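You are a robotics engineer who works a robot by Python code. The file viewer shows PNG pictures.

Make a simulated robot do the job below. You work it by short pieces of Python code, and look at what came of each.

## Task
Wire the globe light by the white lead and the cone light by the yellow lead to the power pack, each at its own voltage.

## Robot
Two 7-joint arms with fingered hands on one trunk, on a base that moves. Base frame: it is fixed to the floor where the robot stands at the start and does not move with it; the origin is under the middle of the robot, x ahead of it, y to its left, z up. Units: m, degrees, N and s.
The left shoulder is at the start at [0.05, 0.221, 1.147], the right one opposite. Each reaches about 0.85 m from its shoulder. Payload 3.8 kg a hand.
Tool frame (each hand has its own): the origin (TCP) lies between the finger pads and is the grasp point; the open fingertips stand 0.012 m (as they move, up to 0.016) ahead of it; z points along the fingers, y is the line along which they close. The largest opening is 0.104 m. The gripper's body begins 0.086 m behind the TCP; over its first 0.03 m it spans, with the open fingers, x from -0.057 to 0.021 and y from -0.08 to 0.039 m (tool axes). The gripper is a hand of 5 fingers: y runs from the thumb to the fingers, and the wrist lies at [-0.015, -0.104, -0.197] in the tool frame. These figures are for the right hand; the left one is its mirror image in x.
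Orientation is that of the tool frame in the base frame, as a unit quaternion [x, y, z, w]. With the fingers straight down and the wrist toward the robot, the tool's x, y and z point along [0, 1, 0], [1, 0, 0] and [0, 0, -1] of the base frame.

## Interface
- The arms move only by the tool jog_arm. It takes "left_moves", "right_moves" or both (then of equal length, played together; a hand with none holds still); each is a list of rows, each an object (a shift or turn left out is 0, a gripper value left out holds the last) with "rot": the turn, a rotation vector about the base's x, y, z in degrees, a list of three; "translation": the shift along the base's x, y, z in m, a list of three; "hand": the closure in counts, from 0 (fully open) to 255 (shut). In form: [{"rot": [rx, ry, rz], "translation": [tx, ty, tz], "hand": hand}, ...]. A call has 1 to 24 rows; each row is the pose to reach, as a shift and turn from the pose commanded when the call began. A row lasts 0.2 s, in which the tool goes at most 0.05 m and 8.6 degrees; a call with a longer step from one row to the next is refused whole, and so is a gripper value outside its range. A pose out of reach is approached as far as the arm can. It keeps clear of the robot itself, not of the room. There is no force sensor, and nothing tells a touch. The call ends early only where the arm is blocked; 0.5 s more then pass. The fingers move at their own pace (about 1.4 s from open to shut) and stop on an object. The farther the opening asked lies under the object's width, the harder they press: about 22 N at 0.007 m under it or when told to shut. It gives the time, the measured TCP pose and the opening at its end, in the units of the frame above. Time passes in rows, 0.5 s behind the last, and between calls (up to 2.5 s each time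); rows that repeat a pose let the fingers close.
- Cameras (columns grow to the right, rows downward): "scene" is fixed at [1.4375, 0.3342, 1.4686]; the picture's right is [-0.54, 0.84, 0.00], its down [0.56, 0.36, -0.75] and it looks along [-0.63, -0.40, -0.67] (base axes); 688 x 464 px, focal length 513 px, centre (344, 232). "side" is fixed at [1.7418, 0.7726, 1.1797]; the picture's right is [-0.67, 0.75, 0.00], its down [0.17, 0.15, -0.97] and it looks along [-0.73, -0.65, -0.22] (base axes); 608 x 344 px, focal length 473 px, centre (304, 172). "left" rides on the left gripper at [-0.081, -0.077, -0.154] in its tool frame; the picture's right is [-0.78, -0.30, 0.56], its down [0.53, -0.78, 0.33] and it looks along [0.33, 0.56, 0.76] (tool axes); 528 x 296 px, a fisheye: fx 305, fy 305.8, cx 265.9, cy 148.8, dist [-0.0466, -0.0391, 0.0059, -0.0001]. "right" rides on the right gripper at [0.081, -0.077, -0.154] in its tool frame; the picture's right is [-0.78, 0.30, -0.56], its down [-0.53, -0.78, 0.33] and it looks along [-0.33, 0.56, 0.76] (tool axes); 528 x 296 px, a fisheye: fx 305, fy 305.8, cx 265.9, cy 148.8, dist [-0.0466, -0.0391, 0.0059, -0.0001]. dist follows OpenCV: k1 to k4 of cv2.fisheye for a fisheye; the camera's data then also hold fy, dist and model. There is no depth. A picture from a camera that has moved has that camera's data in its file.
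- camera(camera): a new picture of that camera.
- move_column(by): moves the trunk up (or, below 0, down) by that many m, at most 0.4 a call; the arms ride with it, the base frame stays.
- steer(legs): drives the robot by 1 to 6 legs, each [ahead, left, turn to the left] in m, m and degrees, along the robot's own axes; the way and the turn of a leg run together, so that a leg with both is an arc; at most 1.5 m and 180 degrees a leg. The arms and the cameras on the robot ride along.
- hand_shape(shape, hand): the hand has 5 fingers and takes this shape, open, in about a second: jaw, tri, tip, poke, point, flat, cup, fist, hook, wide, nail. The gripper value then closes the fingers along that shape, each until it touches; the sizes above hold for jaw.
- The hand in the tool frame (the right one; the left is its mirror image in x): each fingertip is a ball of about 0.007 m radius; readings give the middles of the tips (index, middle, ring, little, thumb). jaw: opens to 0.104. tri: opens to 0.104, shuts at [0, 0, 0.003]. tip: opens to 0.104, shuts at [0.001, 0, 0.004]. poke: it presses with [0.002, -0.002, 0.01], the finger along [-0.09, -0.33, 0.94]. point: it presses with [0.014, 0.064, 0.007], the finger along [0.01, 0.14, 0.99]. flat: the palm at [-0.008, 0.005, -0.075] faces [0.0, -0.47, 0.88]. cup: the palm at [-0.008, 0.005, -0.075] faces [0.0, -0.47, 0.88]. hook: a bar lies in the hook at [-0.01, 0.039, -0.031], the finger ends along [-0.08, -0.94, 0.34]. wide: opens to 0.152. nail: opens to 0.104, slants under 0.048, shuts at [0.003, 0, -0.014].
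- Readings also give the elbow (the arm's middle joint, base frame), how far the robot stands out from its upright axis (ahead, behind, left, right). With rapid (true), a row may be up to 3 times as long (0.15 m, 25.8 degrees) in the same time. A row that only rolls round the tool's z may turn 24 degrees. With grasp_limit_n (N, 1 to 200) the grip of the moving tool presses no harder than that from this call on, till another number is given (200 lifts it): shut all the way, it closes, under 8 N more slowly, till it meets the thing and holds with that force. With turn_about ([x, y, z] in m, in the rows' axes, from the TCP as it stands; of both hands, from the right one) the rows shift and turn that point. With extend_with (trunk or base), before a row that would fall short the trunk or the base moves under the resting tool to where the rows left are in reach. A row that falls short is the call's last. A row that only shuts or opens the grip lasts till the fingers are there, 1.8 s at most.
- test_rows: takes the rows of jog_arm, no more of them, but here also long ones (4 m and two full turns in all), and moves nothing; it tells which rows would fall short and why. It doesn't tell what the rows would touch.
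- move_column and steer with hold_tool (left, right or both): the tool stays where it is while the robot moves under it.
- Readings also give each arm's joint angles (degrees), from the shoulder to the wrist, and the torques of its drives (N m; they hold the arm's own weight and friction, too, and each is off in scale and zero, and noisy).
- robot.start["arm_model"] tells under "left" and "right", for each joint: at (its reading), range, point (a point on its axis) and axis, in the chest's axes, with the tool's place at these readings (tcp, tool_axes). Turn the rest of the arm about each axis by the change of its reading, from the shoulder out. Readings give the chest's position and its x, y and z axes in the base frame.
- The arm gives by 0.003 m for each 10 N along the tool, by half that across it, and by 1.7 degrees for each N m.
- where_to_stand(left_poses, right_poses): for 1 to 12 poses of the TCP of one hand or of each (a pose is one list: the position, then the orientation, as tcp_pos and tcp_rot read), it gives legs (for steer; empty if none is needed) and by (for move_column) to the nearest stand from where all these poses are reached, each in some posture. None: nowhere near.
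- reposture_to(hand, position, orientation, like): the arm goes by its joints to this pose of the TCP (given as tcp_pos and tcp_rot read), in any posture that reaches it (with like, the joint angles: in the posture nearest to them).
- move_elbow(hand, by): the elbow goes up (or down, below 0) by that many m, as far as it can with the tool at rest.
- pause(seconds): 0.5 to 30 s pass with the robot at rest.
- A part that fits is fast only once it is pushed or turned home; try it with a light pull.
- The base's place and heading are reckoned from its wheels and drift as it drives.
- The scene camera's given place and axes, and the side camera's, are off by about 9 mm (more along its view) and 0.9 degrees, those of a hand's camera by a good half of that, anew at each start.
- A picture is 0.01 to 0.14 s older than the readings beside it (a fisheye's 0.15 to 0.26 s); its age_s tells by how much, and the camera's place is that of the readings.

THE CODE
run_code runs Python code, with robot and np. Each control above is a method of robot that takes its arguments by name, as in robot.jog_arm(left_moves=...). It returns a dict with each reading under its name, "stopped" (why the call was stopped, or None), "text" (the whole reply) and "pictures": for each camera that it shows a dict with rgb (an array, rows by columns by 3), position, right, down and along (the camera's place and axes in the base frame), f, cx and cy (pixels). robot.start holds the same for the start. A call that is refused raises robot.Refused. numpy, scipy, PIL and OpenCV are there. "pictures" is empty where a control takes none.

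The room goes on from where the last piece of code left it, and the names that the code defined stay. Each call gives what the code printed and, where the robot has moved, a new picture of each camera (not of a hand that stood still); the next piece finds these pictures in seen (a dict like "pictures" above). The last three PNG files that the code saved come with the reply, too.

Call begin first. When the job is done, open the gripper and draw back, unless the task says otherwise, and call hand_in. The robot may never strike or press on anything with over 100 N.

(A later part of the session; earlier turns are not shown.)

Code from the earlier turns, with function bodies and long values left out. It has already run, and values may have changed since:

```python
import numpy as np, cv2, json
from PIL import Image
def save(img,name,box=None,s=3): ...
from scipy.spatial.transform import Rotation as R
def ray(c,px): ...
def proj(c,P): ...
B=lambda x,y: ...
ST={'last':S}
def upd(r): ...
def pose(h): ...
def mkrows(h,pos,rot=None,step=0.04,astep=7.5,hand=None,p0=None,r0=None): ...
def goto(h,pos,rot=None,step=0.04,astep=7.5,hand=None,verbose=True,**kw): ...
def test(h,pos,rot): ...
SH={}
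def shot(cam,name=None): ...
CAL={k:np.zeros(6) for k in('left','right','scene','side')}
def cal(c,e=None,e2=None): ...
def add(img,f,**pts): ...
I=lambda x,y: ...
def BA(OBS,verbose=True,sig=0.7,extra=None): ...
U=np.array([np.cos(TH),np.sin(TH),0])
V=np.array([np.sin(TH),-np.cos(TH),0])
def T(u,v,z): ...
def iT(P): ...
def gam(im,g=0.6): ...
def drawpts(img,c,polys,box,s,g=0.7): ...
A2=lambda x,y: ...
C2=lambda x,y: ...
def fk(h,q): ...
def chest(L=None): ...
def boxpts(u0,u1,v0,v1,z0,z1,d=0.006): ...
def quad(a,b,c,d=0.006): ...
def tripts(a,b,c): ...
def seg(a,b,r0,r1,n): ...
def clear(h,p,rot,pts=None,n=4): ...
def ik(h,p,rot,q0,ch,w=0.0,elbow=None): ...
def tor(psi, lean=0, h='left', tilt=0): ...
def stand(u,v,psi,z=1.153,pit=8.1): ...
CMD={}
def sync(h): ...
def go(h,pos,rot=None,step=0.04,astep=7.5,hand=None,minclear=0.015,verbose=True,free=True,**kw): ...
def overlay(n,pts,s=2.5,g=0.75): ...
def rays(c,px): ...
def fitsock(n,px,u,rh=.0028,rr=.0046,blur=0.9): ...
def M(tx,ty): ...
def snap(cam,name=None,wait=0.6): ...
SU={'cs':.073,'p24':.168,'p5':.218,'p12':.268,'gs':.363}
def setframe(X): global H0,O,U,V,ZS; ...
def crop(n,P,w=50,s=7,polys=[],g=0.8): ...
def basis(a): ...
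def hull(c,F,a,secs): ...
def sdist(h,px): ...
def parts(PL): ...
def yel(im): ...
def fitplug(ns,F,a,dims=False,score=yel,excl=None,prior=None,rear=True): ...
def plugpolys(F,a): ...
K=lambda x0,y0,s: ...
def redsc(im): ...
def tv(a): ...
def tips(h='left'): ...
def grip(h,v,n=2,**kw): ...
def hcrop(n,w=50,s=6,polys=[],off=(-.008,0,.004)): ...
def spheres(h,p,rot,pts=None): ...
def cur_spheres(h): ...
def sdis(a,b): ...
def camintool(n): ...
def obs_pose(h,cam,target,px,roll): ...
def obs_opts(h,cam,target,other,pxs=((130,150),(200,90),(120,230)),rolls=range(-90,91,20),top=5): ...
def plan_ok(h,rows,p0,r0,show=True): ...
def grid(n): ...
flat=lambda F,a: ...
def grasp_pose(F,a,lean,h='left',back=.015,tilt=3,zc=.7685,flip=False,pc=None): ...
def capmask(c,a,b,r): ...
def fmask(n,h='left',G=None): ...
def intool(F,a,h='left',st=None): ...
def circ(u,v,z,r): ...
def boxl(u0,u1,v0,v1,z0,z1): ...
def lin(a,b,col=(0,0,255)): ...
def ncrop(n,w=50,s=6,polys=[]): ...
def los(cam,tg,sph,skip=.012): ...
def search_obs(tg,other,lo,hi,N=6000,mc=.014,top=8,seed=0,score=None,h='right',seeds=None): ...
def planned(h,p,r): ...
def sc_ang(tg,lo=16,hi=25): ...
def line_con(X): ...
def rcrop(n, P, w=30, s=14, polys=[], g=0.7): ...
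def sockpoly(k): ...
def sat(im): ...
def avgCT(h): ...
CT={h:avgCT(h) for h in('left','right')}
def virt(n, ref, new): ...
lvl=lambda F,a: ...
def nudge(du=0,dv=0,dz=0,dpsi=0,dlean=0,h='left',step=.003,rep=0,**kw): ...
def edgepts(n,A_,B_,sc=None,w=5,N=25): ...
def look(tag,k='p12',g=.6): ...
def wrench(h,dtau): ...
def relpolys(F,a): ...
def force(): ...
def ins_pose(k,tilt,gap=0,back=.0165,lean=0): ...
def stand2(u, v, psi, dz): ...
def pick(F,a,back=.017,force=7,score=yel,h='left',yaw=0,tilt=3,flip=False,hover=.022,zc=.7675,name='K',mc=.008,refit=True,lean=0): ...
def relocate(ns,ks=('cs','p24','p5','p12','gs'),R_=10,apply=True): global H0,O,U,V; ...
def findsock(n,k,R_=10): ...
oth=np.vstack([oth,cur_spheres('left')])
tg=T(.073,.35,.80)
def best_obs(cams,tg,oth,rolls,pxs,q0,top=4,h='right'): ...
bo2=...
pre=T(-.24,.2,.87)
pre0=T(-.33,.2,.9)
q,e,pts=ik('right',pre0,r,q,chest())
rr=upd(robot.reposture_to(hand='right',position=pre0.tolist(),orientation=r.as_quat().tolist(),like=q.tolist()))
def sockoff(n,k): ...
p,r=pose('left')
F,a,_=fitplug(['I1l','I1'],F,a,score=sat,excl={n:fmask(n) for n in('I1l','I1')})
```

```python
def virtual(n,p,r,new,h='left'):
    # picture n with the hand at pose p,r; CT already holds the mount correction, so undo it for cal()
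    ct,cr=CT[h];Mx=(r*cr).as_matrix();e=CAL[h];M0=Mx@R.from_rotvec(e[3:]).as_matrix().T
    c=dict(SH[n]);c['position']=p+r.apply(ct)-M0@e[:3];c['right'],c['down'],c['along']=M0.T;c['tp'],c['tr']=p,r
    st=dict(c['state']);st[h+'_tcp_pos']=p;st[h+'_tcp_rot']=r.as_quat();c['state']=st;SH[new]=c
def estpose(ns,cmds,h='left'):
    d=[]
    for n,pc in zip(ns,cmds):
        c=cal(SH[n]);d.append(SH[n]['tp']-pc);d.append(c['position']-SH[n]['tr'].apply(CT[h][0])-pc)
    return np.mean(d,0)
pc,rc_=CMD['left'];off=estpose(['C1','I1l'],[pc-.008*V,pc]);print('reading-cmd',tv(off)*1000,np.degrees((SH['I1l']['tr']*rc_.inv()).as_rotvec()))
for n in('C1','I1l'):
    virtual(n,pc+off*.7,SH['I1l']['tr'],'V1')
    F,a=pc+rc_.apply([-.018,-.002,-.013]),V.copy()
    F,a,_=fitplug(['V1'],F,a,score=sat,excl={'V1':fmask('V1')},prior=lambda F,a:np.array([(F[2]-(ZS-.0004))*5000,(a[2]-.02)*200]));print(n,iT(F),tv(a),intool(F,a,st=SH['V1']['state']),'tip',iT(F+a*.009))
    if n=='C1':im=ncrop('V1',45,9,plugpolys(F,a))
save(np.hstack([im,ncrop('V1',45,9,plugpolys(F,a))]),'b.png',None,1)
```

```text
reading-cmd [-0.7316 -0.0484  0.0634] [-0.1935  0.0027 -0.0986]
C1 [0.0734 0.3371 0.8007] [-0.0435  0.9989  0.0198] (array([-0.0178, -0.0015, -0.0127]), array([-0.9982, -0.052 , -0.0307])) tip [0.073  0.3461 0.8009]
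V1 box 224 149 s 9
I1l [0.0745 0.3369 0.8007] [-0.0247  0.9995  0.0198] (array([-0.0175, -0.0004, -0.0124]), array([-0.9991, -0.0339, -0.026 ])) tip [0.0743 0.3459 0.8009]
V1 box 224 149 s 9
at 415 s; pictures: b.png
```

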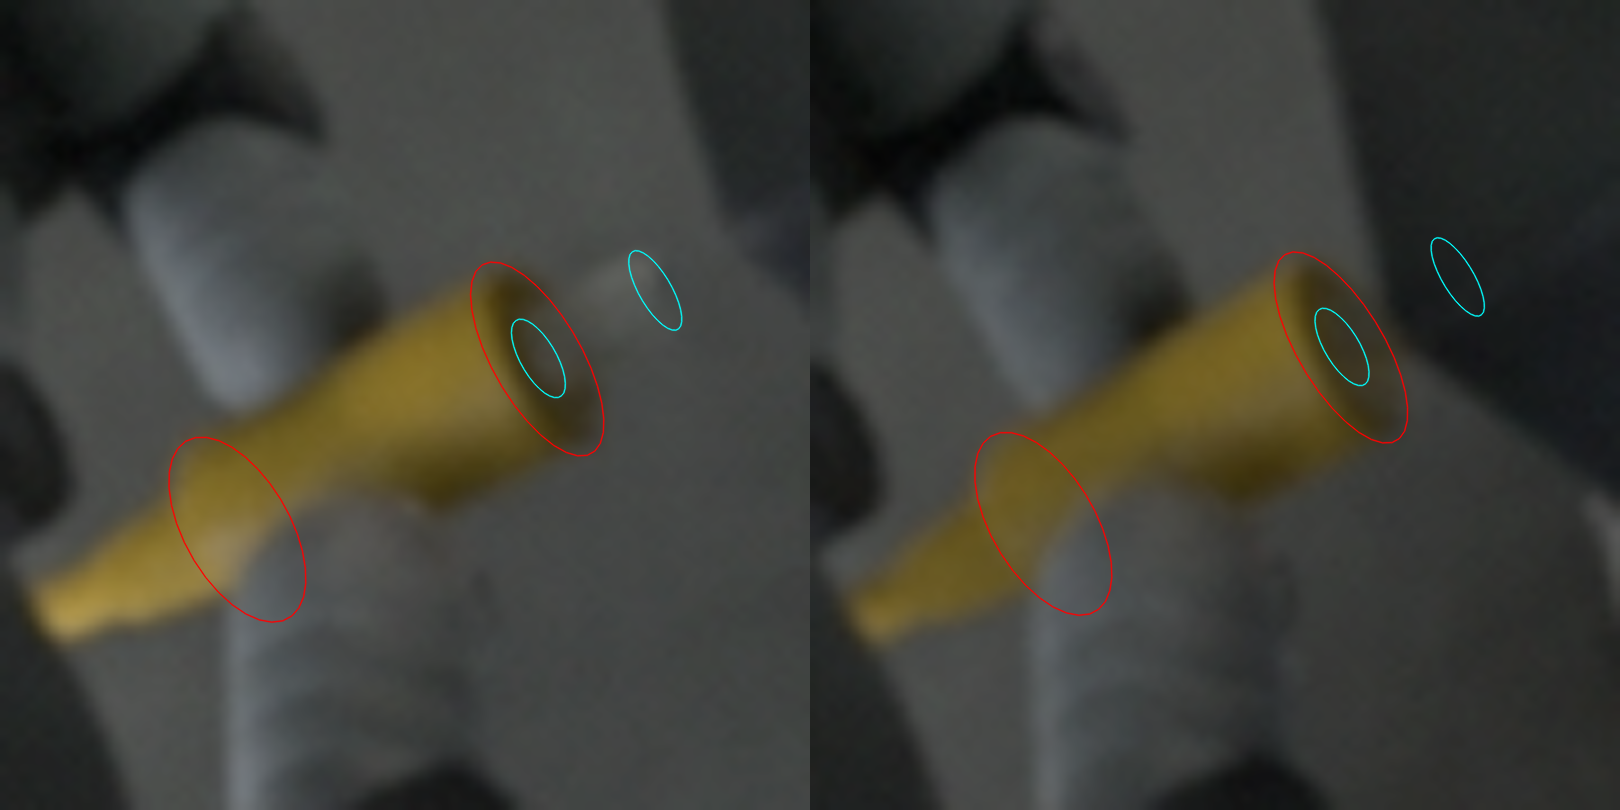

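```python
def tare():
    global TAU0,JW
    TAU0=np.array(ST['last']['left_joint torques']);JW=wrench('left',0)
def force():
    w=1/np.array([.4,.4,.3,.25,.06,.06,.06]);d=np.array(ST['last']['left_joint torques'])-TAU0
    return np.round(np.linalg.lstsq(JW*w[:,None],d*w,rcond=None)[0],1)
def look(tag,k='p12',g=.6,right=True):
    snap('left',tag+'l');L=ST['last']
    print(tag,'cmd',iT(CMD['left'][0]),'meas',iT(L['left_tcp_pos']),'gap',L['left_finger_gap'],'F',force())
    b_=drawpts(SH[tag+'l']['rgb'],cal(SH[tag+'l']),[],(222,160,318,230),6,.6)
    if not right:return b_
    shot('right',tag);a_=cv2.resize(rcrop(tag,T(SU[k],.343,.801),32,9,sockpoly(k),g=g),(576,404));return np.vstack([a_,b_])
nudge(0,8.5,.6,verbose=False);upd(robot.pause(seconds=.5));tare();ims=[look('J0','cs')]
nudge(0,3.5,0,verbose=False);ims.append(look('J1','cs'))
nudge(0,2.5,0,verbose=False);ims.append(look('J2','cs'))
save(np.hstack(ims),'a.png',None,1)
```

```text
J0 cmd [0.0783 0.3279 0.7893] meas [0.0791 0.3287 0.7904] gap 0.0062 F [ 0.3 -0.1  0.1]
J1 cmd [0.0783 0.3314 0.7893] meas [0.0794 0.3303 0.7892] gap 0.0062 F [-0.6  2.   0. ]
J2 cmd [0.0783 0.3339 0.7893] meas [0.0781 0.3333 0.79  ] gap 0.0062 F [-0.8  4.5 -0.1]
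at 420 s; pictures: scene, left, side, a.png
```

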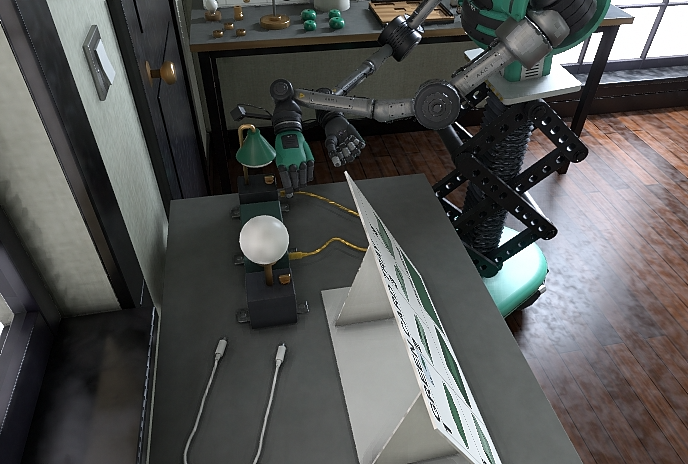

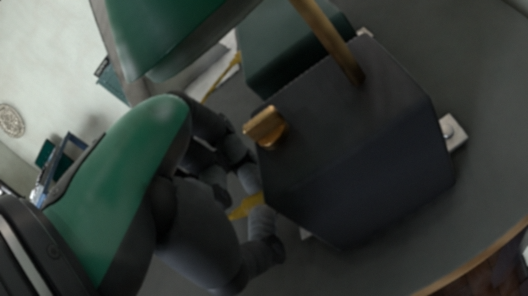

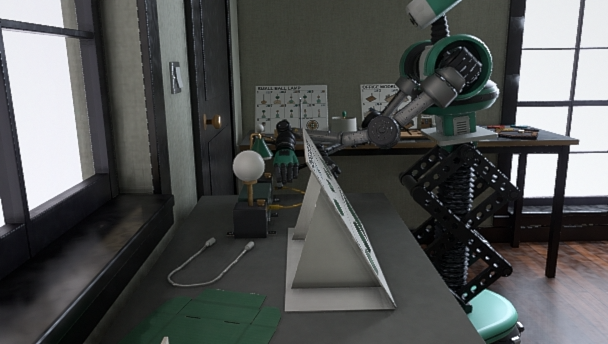

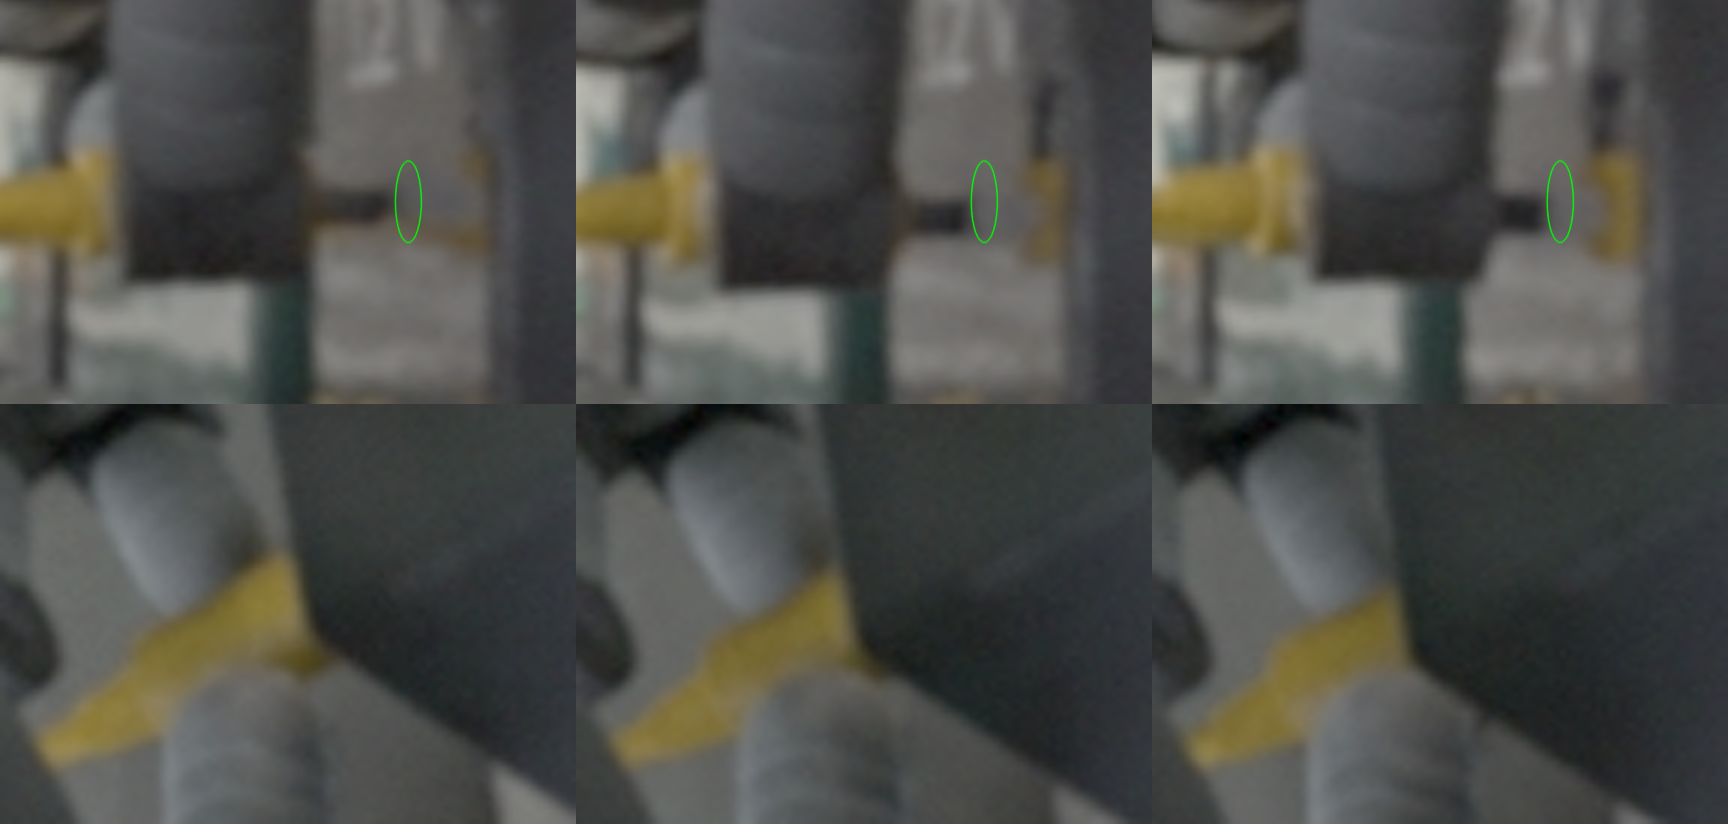

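```python
upd(robot.jog_arm(left_moves=[{'hand':255}]*2,grasp_limit_n=10))
nudge(-.3,2,0,verbose=False);ims=[look('J3','cs')]
nudge(-.3,2,0,verbose=False);ims.append(look('J4','cs'))
nudge(0,1.5,0,verbose=False);ims.append(look('J5','cs'))
save(np.hstack(ims),'a.png',None,1)
```

```text
J3 cmd [0.078  0.3359 0.7893] meas [0.0797 0.3327 0.791 ] gap 0.0051 F [-1.6  6.2 -0.3]
J4 cmd [0.0777 0.3379 0.7893] meas [0.0783 0.3345 0.7896] gap 0.0051 F [-1.4  7.4 -0.4]
J5 cmd [0.0777 0.3394 0.7893] meas [0.078  0.3375 0.7894] gap 0.0051 F [-0.9  7.9 -0.6]
at 424 s; pictures: scene, left, side, a.png
```

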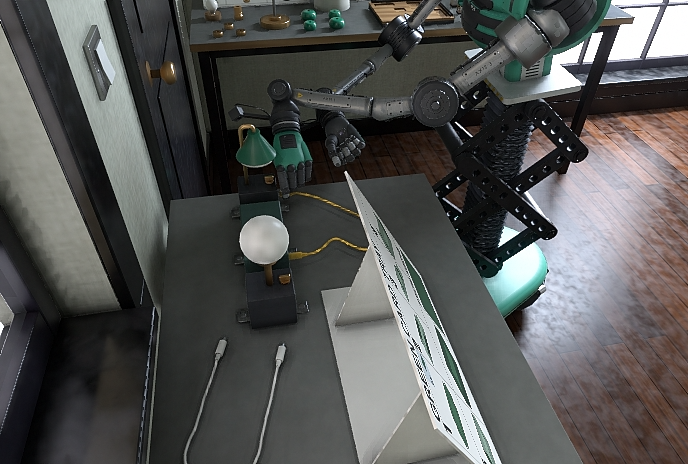

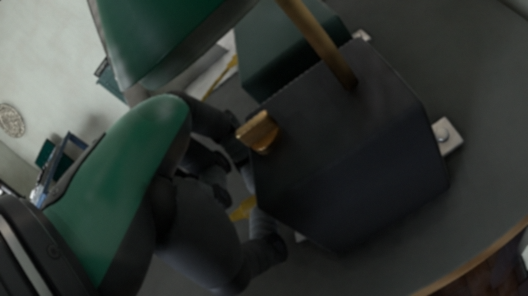

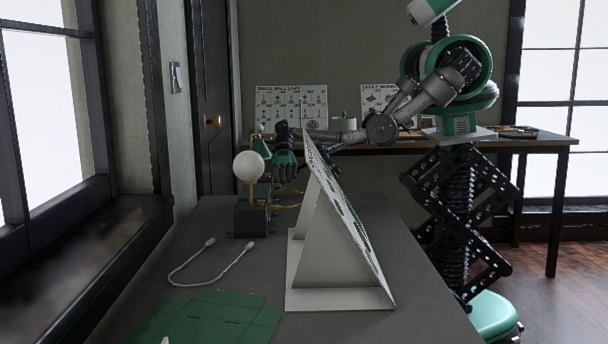

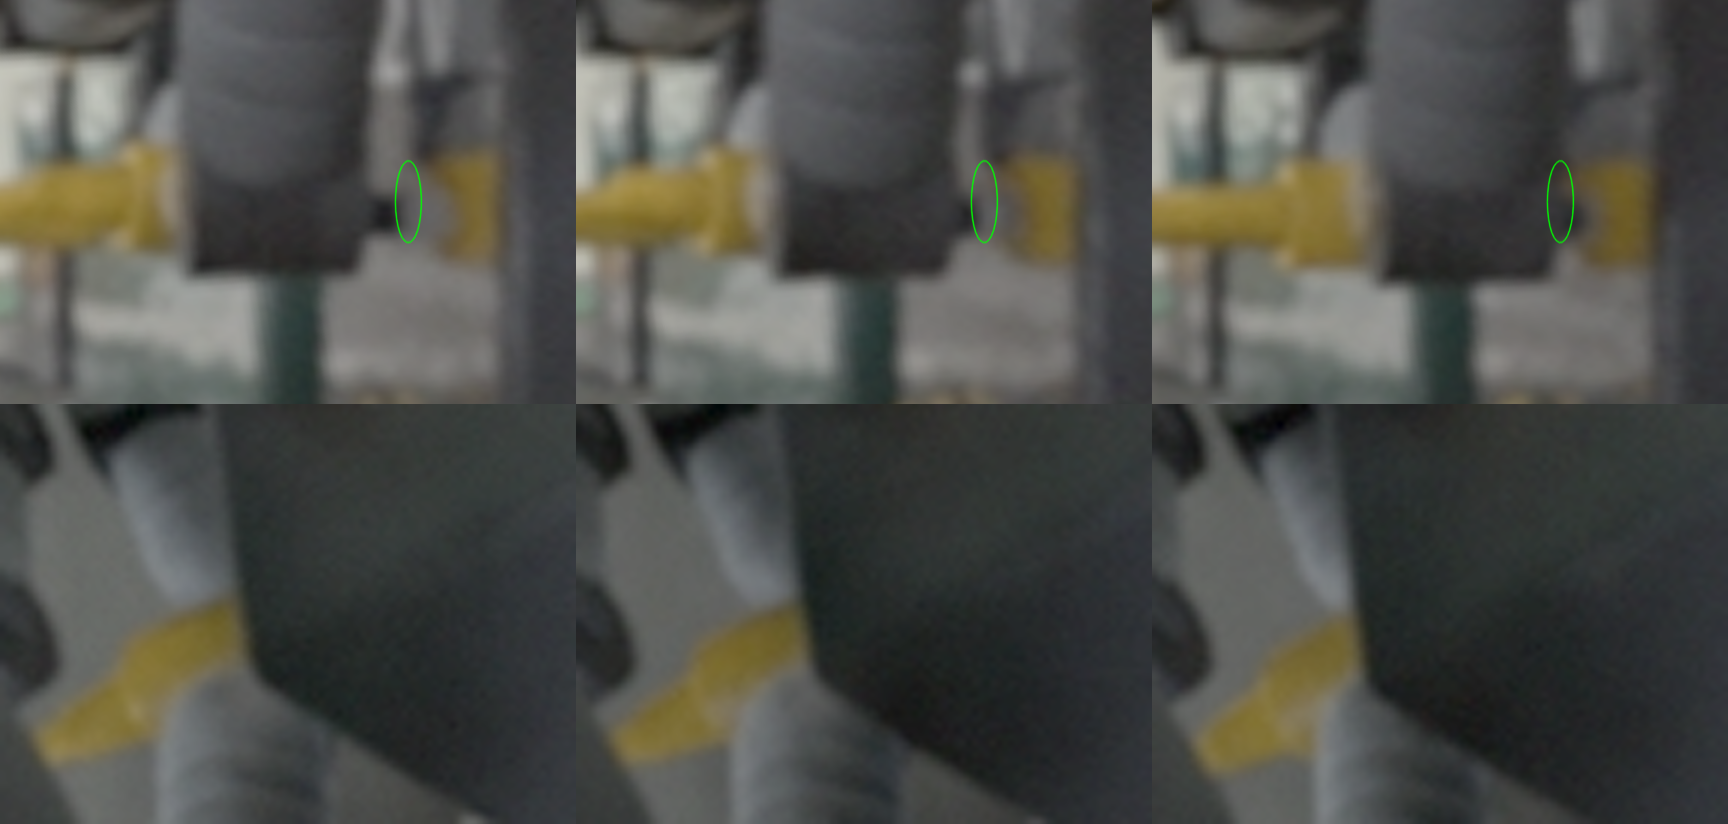

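```python
nudge(.5,-3.5,0,verbose=False);grip('left',212,2);ims=[]
p=iT(CMD['left'][0]);nudge(0,(.3183-p[1])*1000,0,step=.005,verbose=False);upd(robot.pause(seconds=.5));tare();ims.append(look('J6','cs'))
grip('left',255,2,grasp_limit_n=9);ims.append(look('J7','cs'))
nudge(-.5,3,0,verbose=False);ims.append(look('J8','cs'))
save(np.hstack(ims),'a.png',None,1)
```

```text
gap 0.018 [[-0.0026  0.0167 -0.0131]
 [-0.0021 -0.0173 -0.0149]] [[0.0906 0.3382 0.807 ]
 [0.0573 0.3382 0.8001]]
J6 cmd [0.0782 0.3183 0.7893] meas [0.0785 0.3188 0.7882] gap 0.018 F [-0.1  0.3  0.4]
gap 0.0007 [[-0.0037  0.0051 -0.0138]
 [-0.0033 -0.0104 -0.016 ]] [[0.0797 0.3223 0.8029]
 [0.0642 0.322  0.801 ]]
J7 cmd [0.0782 0.3183 0.7893] meas [0.0783 0.3186 0.7882] gap 0.0007 F [ 1.1  0.6 -0.5]
J8 cmd [0.0777 0.3213 0.7893] meas [0.0788 0.3182 0.7888] gap 0.0005 F [ 0.1  5.9 -0.3]
at 432 s; pictures: scene, left, side, a.png
```

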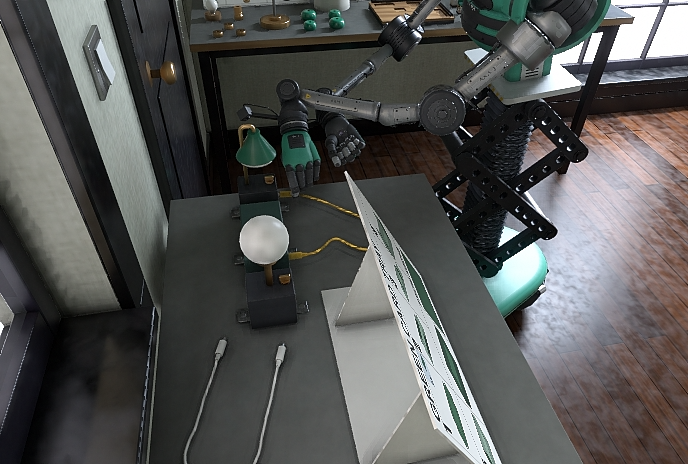

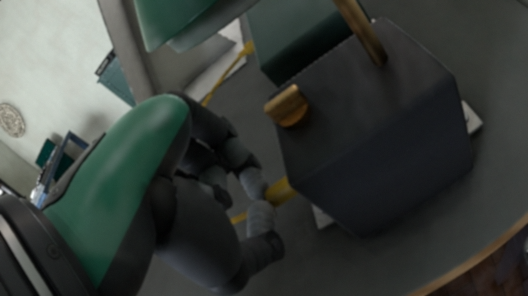

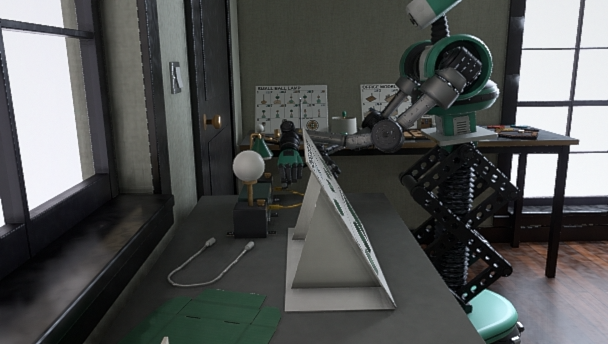

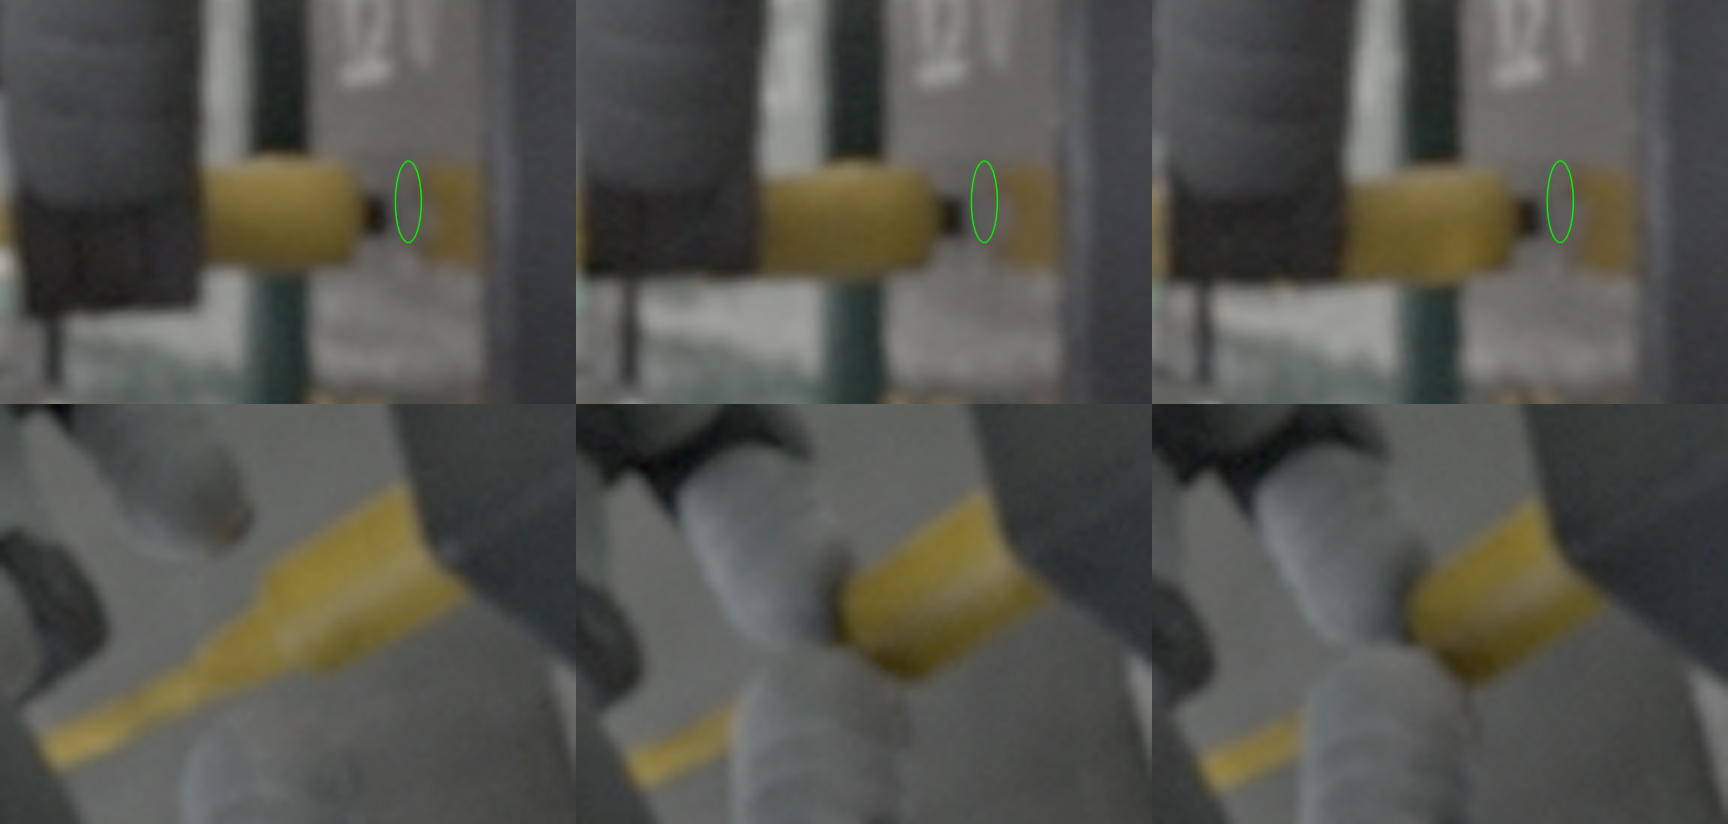

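```python
nudge(.5,-3,0,verbose=False);grip('left',215,2)
nudge(0,0,-2.0,verbose=False);upd(robot.pause(seconds=.5));tare()
grip('left',255,2,grasp_limit_n=8);ims=[look('J9','cs')]
nudge(-.5,3,0,verbose=False);ims.append(look('J10','cs'))
nudge(-.5,2,0,verbose=False);ims.append(look('J11','cs'))
save(np.hstack(ims),'a.png',None,1)
```

```text
gap 0.0161 [[-0.003   0.0159 -0.0128]
 [-0.0029 -0.017  -0.0154]] [[0.091  0.3205 0.806 ]
 [0.0586 0.3209 0.8   ]]
gap 0.0011 [[-0.0037  0.0057 -0.0132]
 [-0.0037 -0.0109 -0.0147]] [[0.0807 0.3211 0.802 ]
 [0.0643 0.3213 0.7992]]
J9 cmd [0.0782 0.3183 0.7873] meas [0.0785 0.3175 0.788 ] gap 0.0 F [-0.5  0.5 -1.2]
J10 cmd [0.0777 0.3213 0.7873] meas [0.0797 0.3194 0.7875] gap 0.0 F [-0.9  5.7 -1.2]
J11 cmd [0.0772 0.3233 0.7873] meas [0.0786 0.3195 0.7873] gap 0.0003 F [-1.3  9.4 -0.9]
at 441 s; pictures: scene, side, a.png
```

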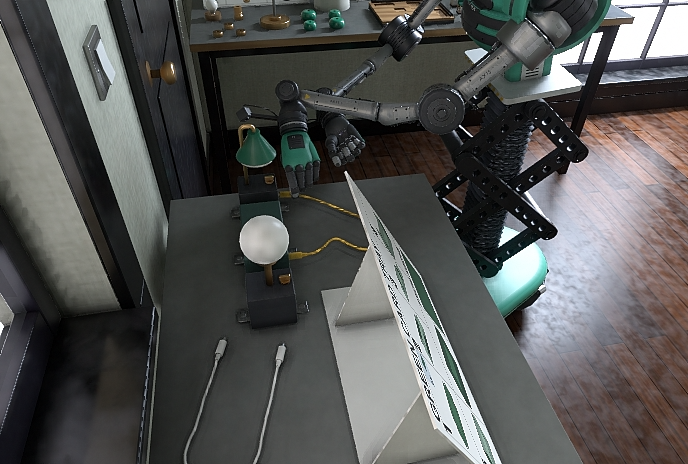

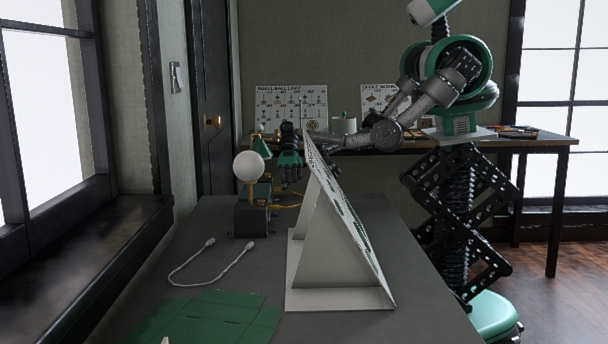

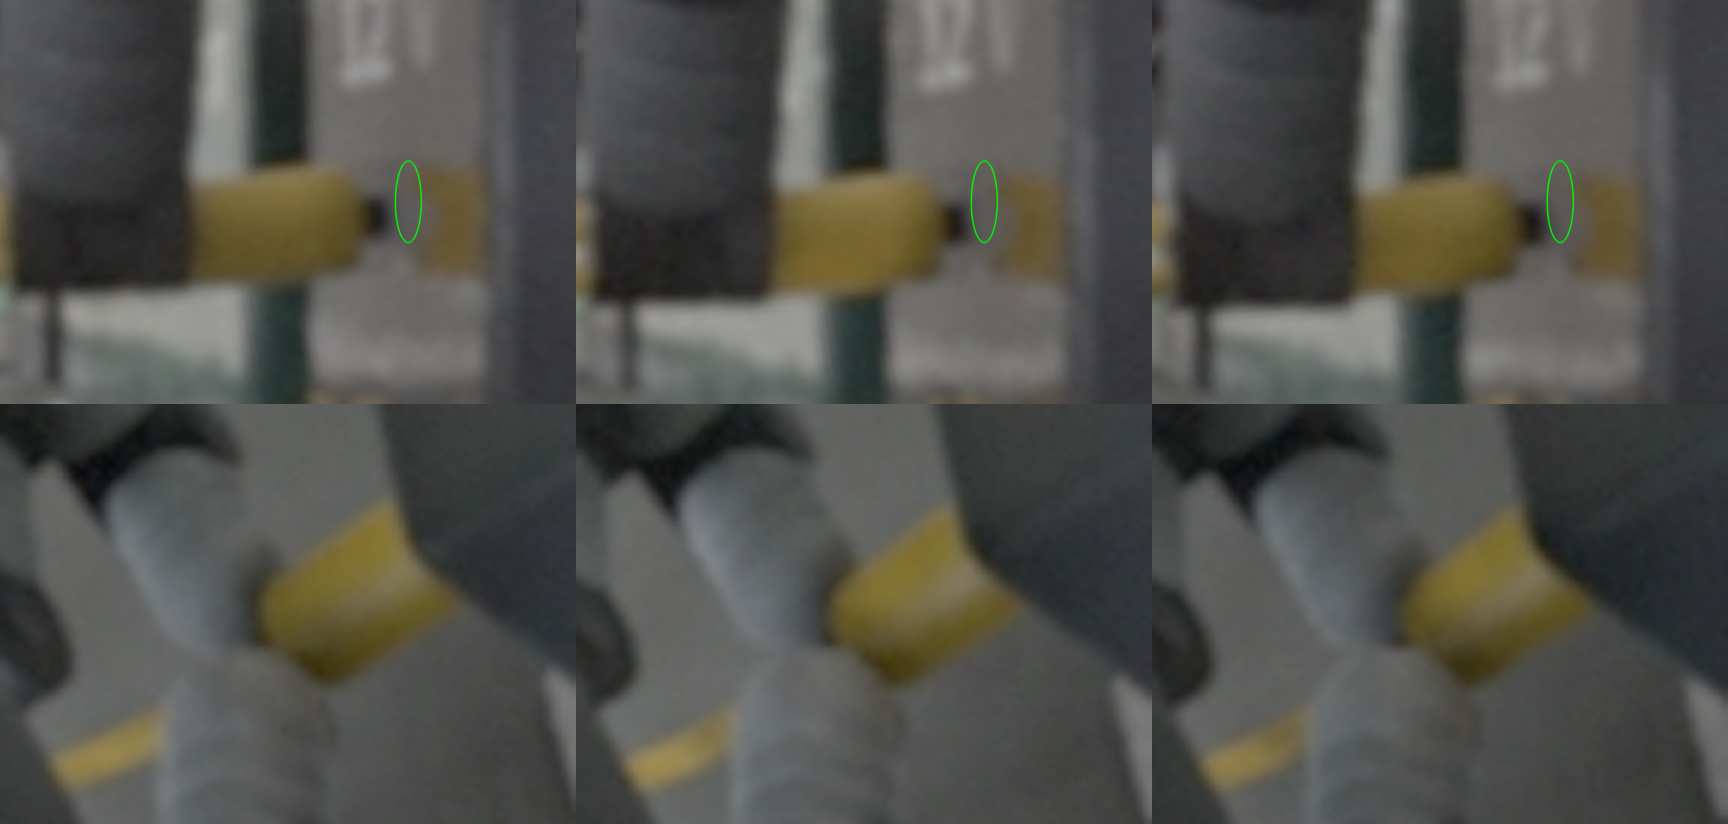

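```python
import inspect
print(CMD)
im=look('n0','cs')
save(im,'a.png')
print(force())
```

```text
{'left': (array([ 0.7359, -0.2134,  0.7873]), Rotation.from_matrix(array([[-0.695 ,  0.6945,  0.1861],
                            [ 0.719 ,  0.6716,  0.1786],
                            [-0.001 ,  0.2579, -0.9662]]))), 'right': (array([ 0.6046, -0.1762,  0.8421]), Rotation.from_matrix(array([[ 0.6409,  0.0257,  0.7672],
                            [-0.6088,  0.6257,  0.4876],
                            [-0.4675, -0.7796,  0.4167]])))}
n0 cmd [0.0772 0.3233 0.7873] meas [0.0786 0.3195 0.7873] gap 0.0003 F [-1.5  9.4 -0.8]
[-1.5  9.4 -0.8]
at 442 s; pictures: scene, side
```

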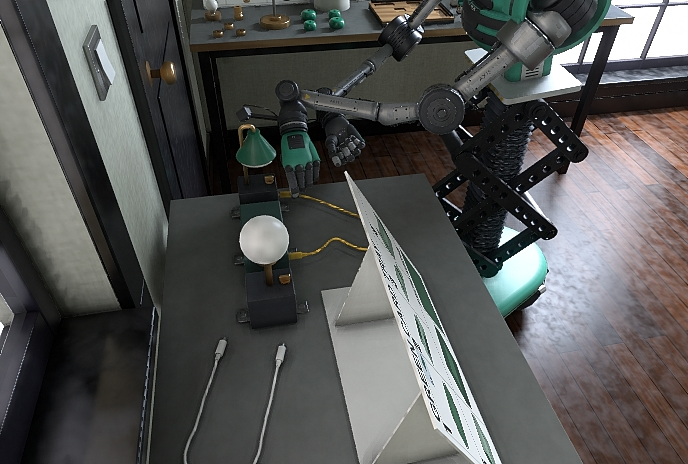

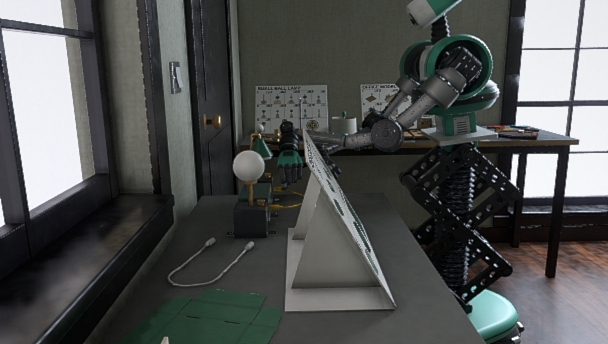

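```python
ims=[look('n1','cs')]
nudge(dz=1.5);ims.append(look('n2','cs'))
nudge(dz=1.5);ims.append(look('n3','cs'))
save(np.hstack(ims),'a.png')
```

```text
n1 cmd [0.0772 0.3233 0.7873] meas [0.0786 0.3195 0.7873] gap 0.0003 F [-1.2  9.5 -0.8]
left uvz [0.0782 0.3193 0.7874] err [ 1.  -4.  -1.4] deg 0.07 gap 0.0003 J [  48.    1.  -24.   58.  -34. -110.  100.]
n2 cmd [0.0772 0.3233 0.7888] meas [0.0781 0.3193 0.7875] gap 0.0003 F [-0.6  9.8 -0.5]
left uvz [0.0779 0.3196 0.7887] err [ 0.7 -3.7 -1.6] deg 0.16 gap 0.0003 J [  48.    1.  -24.   58.  -34. -110.  100.]
n3 cmd [0.0772 0.3233 0.7903] meas [0.0777 0.3196 0.7889] gap 0.0003 F [-1.5  9.5  0.4]
at 445 s; pictures: scene, side
```

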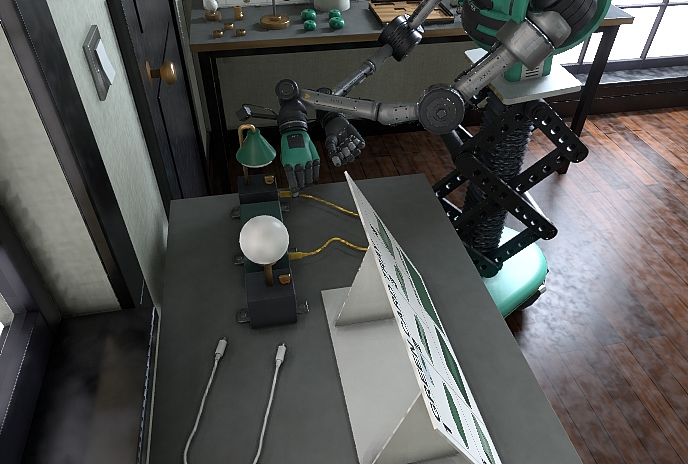

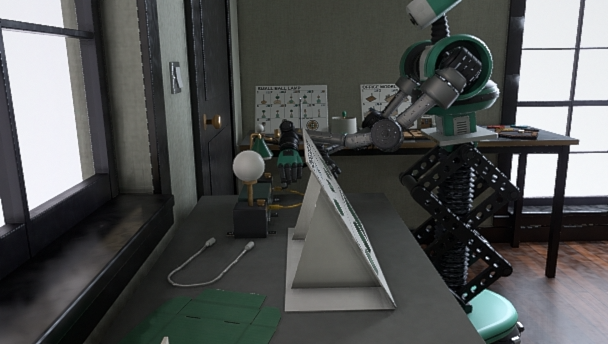

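View a.png

```text
The path a.png is not an absolute path, it should start with `/`. Maybe you meant /a.png?
```

```python
import os
print(os.getcwd())
Image.fromarray(np.hstack(ims)).save('b.png')
```

```text
/workdir/runs/start0
at 445 s; pictures: b.png
```

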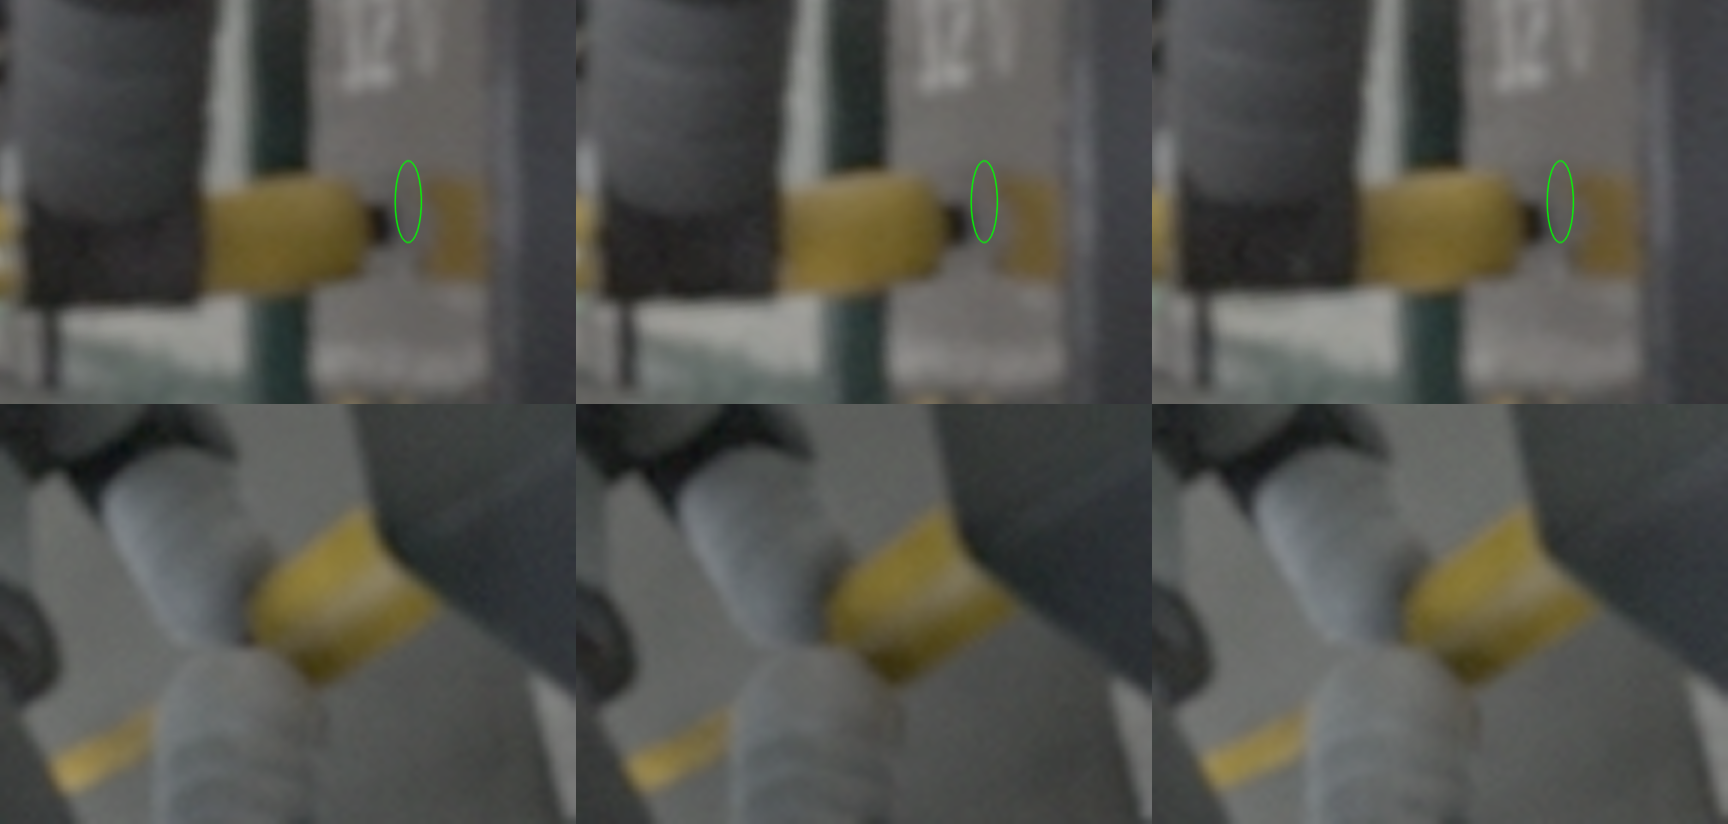

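```python
nudge(dz=1.0);ims=[look('n4','cs')]
nudge(dv=1.5,du=-.3);ims.append(look('n5','cs'))
nudge(dv=1.5,du=-.3);ims.append(look('n6','cs'))
Image.fromarray(np.hstack(ims)).save('b.png')
```

```text
left uvz [0.0785 0.3206 0.7897] err [ 1.3 -2.7 -1.6] deg 0.18 gap 0.0003 J [  48.    2.  -24.   58.  -34. -111.  100.]
n4 cmd [0.0772 0.3233 0.7913] meas [0.0785 0.3206 0.7897] gap 0.0002 F [-0.4  7.9  0.8]
left uvz [0.0782 0.3209 0.7897] err [ 1.3 -3.9 -1.6] deg 0.29 gap 0.0002 J [  48.    1.  -24.   58.  -34. -110.  100.]
n5 cmd [0.0769 0.3248 0.7913] meas [0.0774 0.3209 0.7895] gap 0.0002 F [-0.6 10.6  0.2]
left uvz [0.0767 0.3231 0.7892] err [ 0.1 -3.2 -2.1] deg 0.2 gap 0.0003 J [  48.    1.  -24.   57.  -34. -110.  100.]
n6 cmd [0.0766 0.3263 0.7913] meas [0.0765 0.3234 0.7897] gap 0.0003 F [-1.9  8.   0.6]
at 448 s; pictures: scene, side, b.png
```

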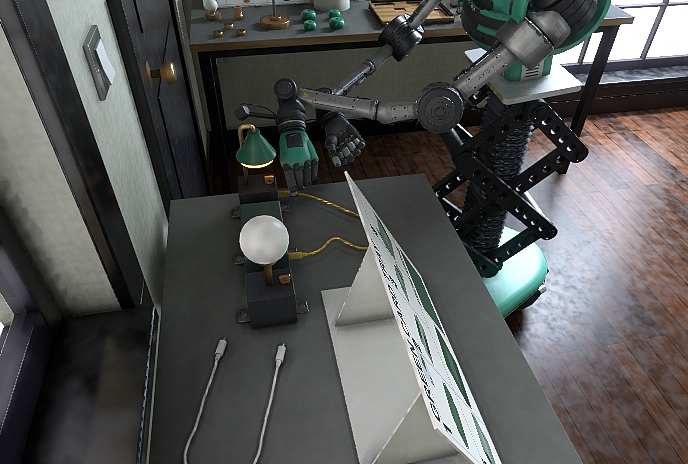

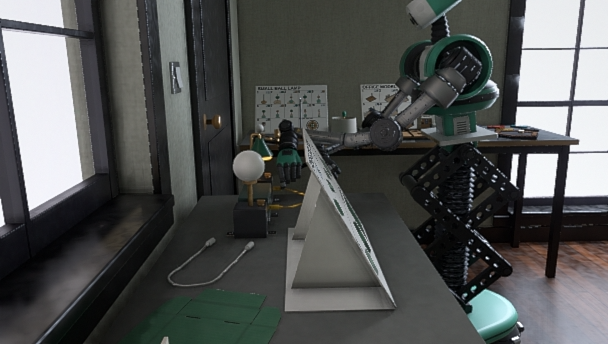

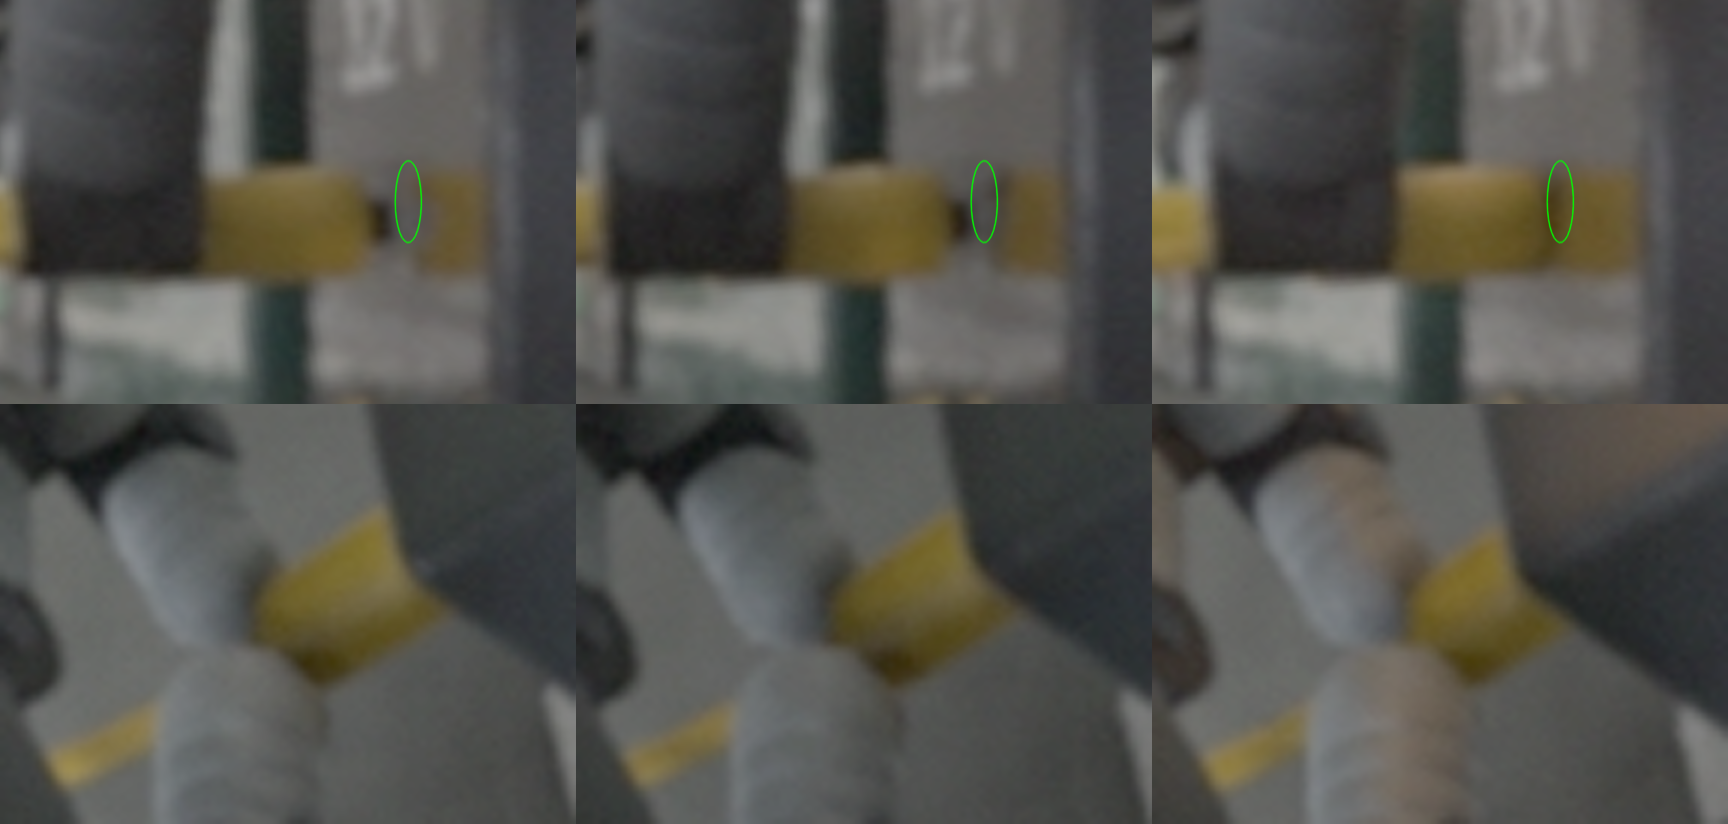

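```python
nudge(dv=2.0,du=-.2);ims=[look('n7','cs')]
nudge(dv=-6.0);ims.append(look('n8','cs'))
grip('left',205);ims.append(look('n9','cs'))
Image.fromarray(np.hstack(ims)).save('b.png')
```

```text
left uvz [0.0767 0.3241 0.79  ] err [ 0.4 -4.2 -1.3] deg 0.33 gap 0.0003 J [  49.    1.  -24.   56.  -34. -110.  100.]
n7 cmd [0.0764 0.3283 0.7913] meas [0.0767 0.3241 0.7901] gap 0.0003 F [-1.8 10.9 -0. ]
left uvz [0.0777 0.3219 0.7913] err [ 1.3 -0.4  0. ] deg 0.15 gap 0.0 J [  48.    2.  -26.   58.  -32. -111.  100.]
n8 cmd [0.0764 0.3223 0.7913] meas [0.0777 0.3218 0.7914] gap 0.0 F [-1.9  4.3 -0.6]
gap 0.0212 [[-0.002   0.017  -0.0142]
 [-0.0015 -0.0178 -0.0151]] [[0.0885 0.3261 0.8091]
 [0.0546 0.3261 0.801 ]]
n9 cmd [0.0764 0.3223 0.7913] meas [0.0758 0.3242 0.7909] gap 0.0209 F [-0.2 -0.1  0.2]
at 453 s; pictures: scene, left, side, b.png
```

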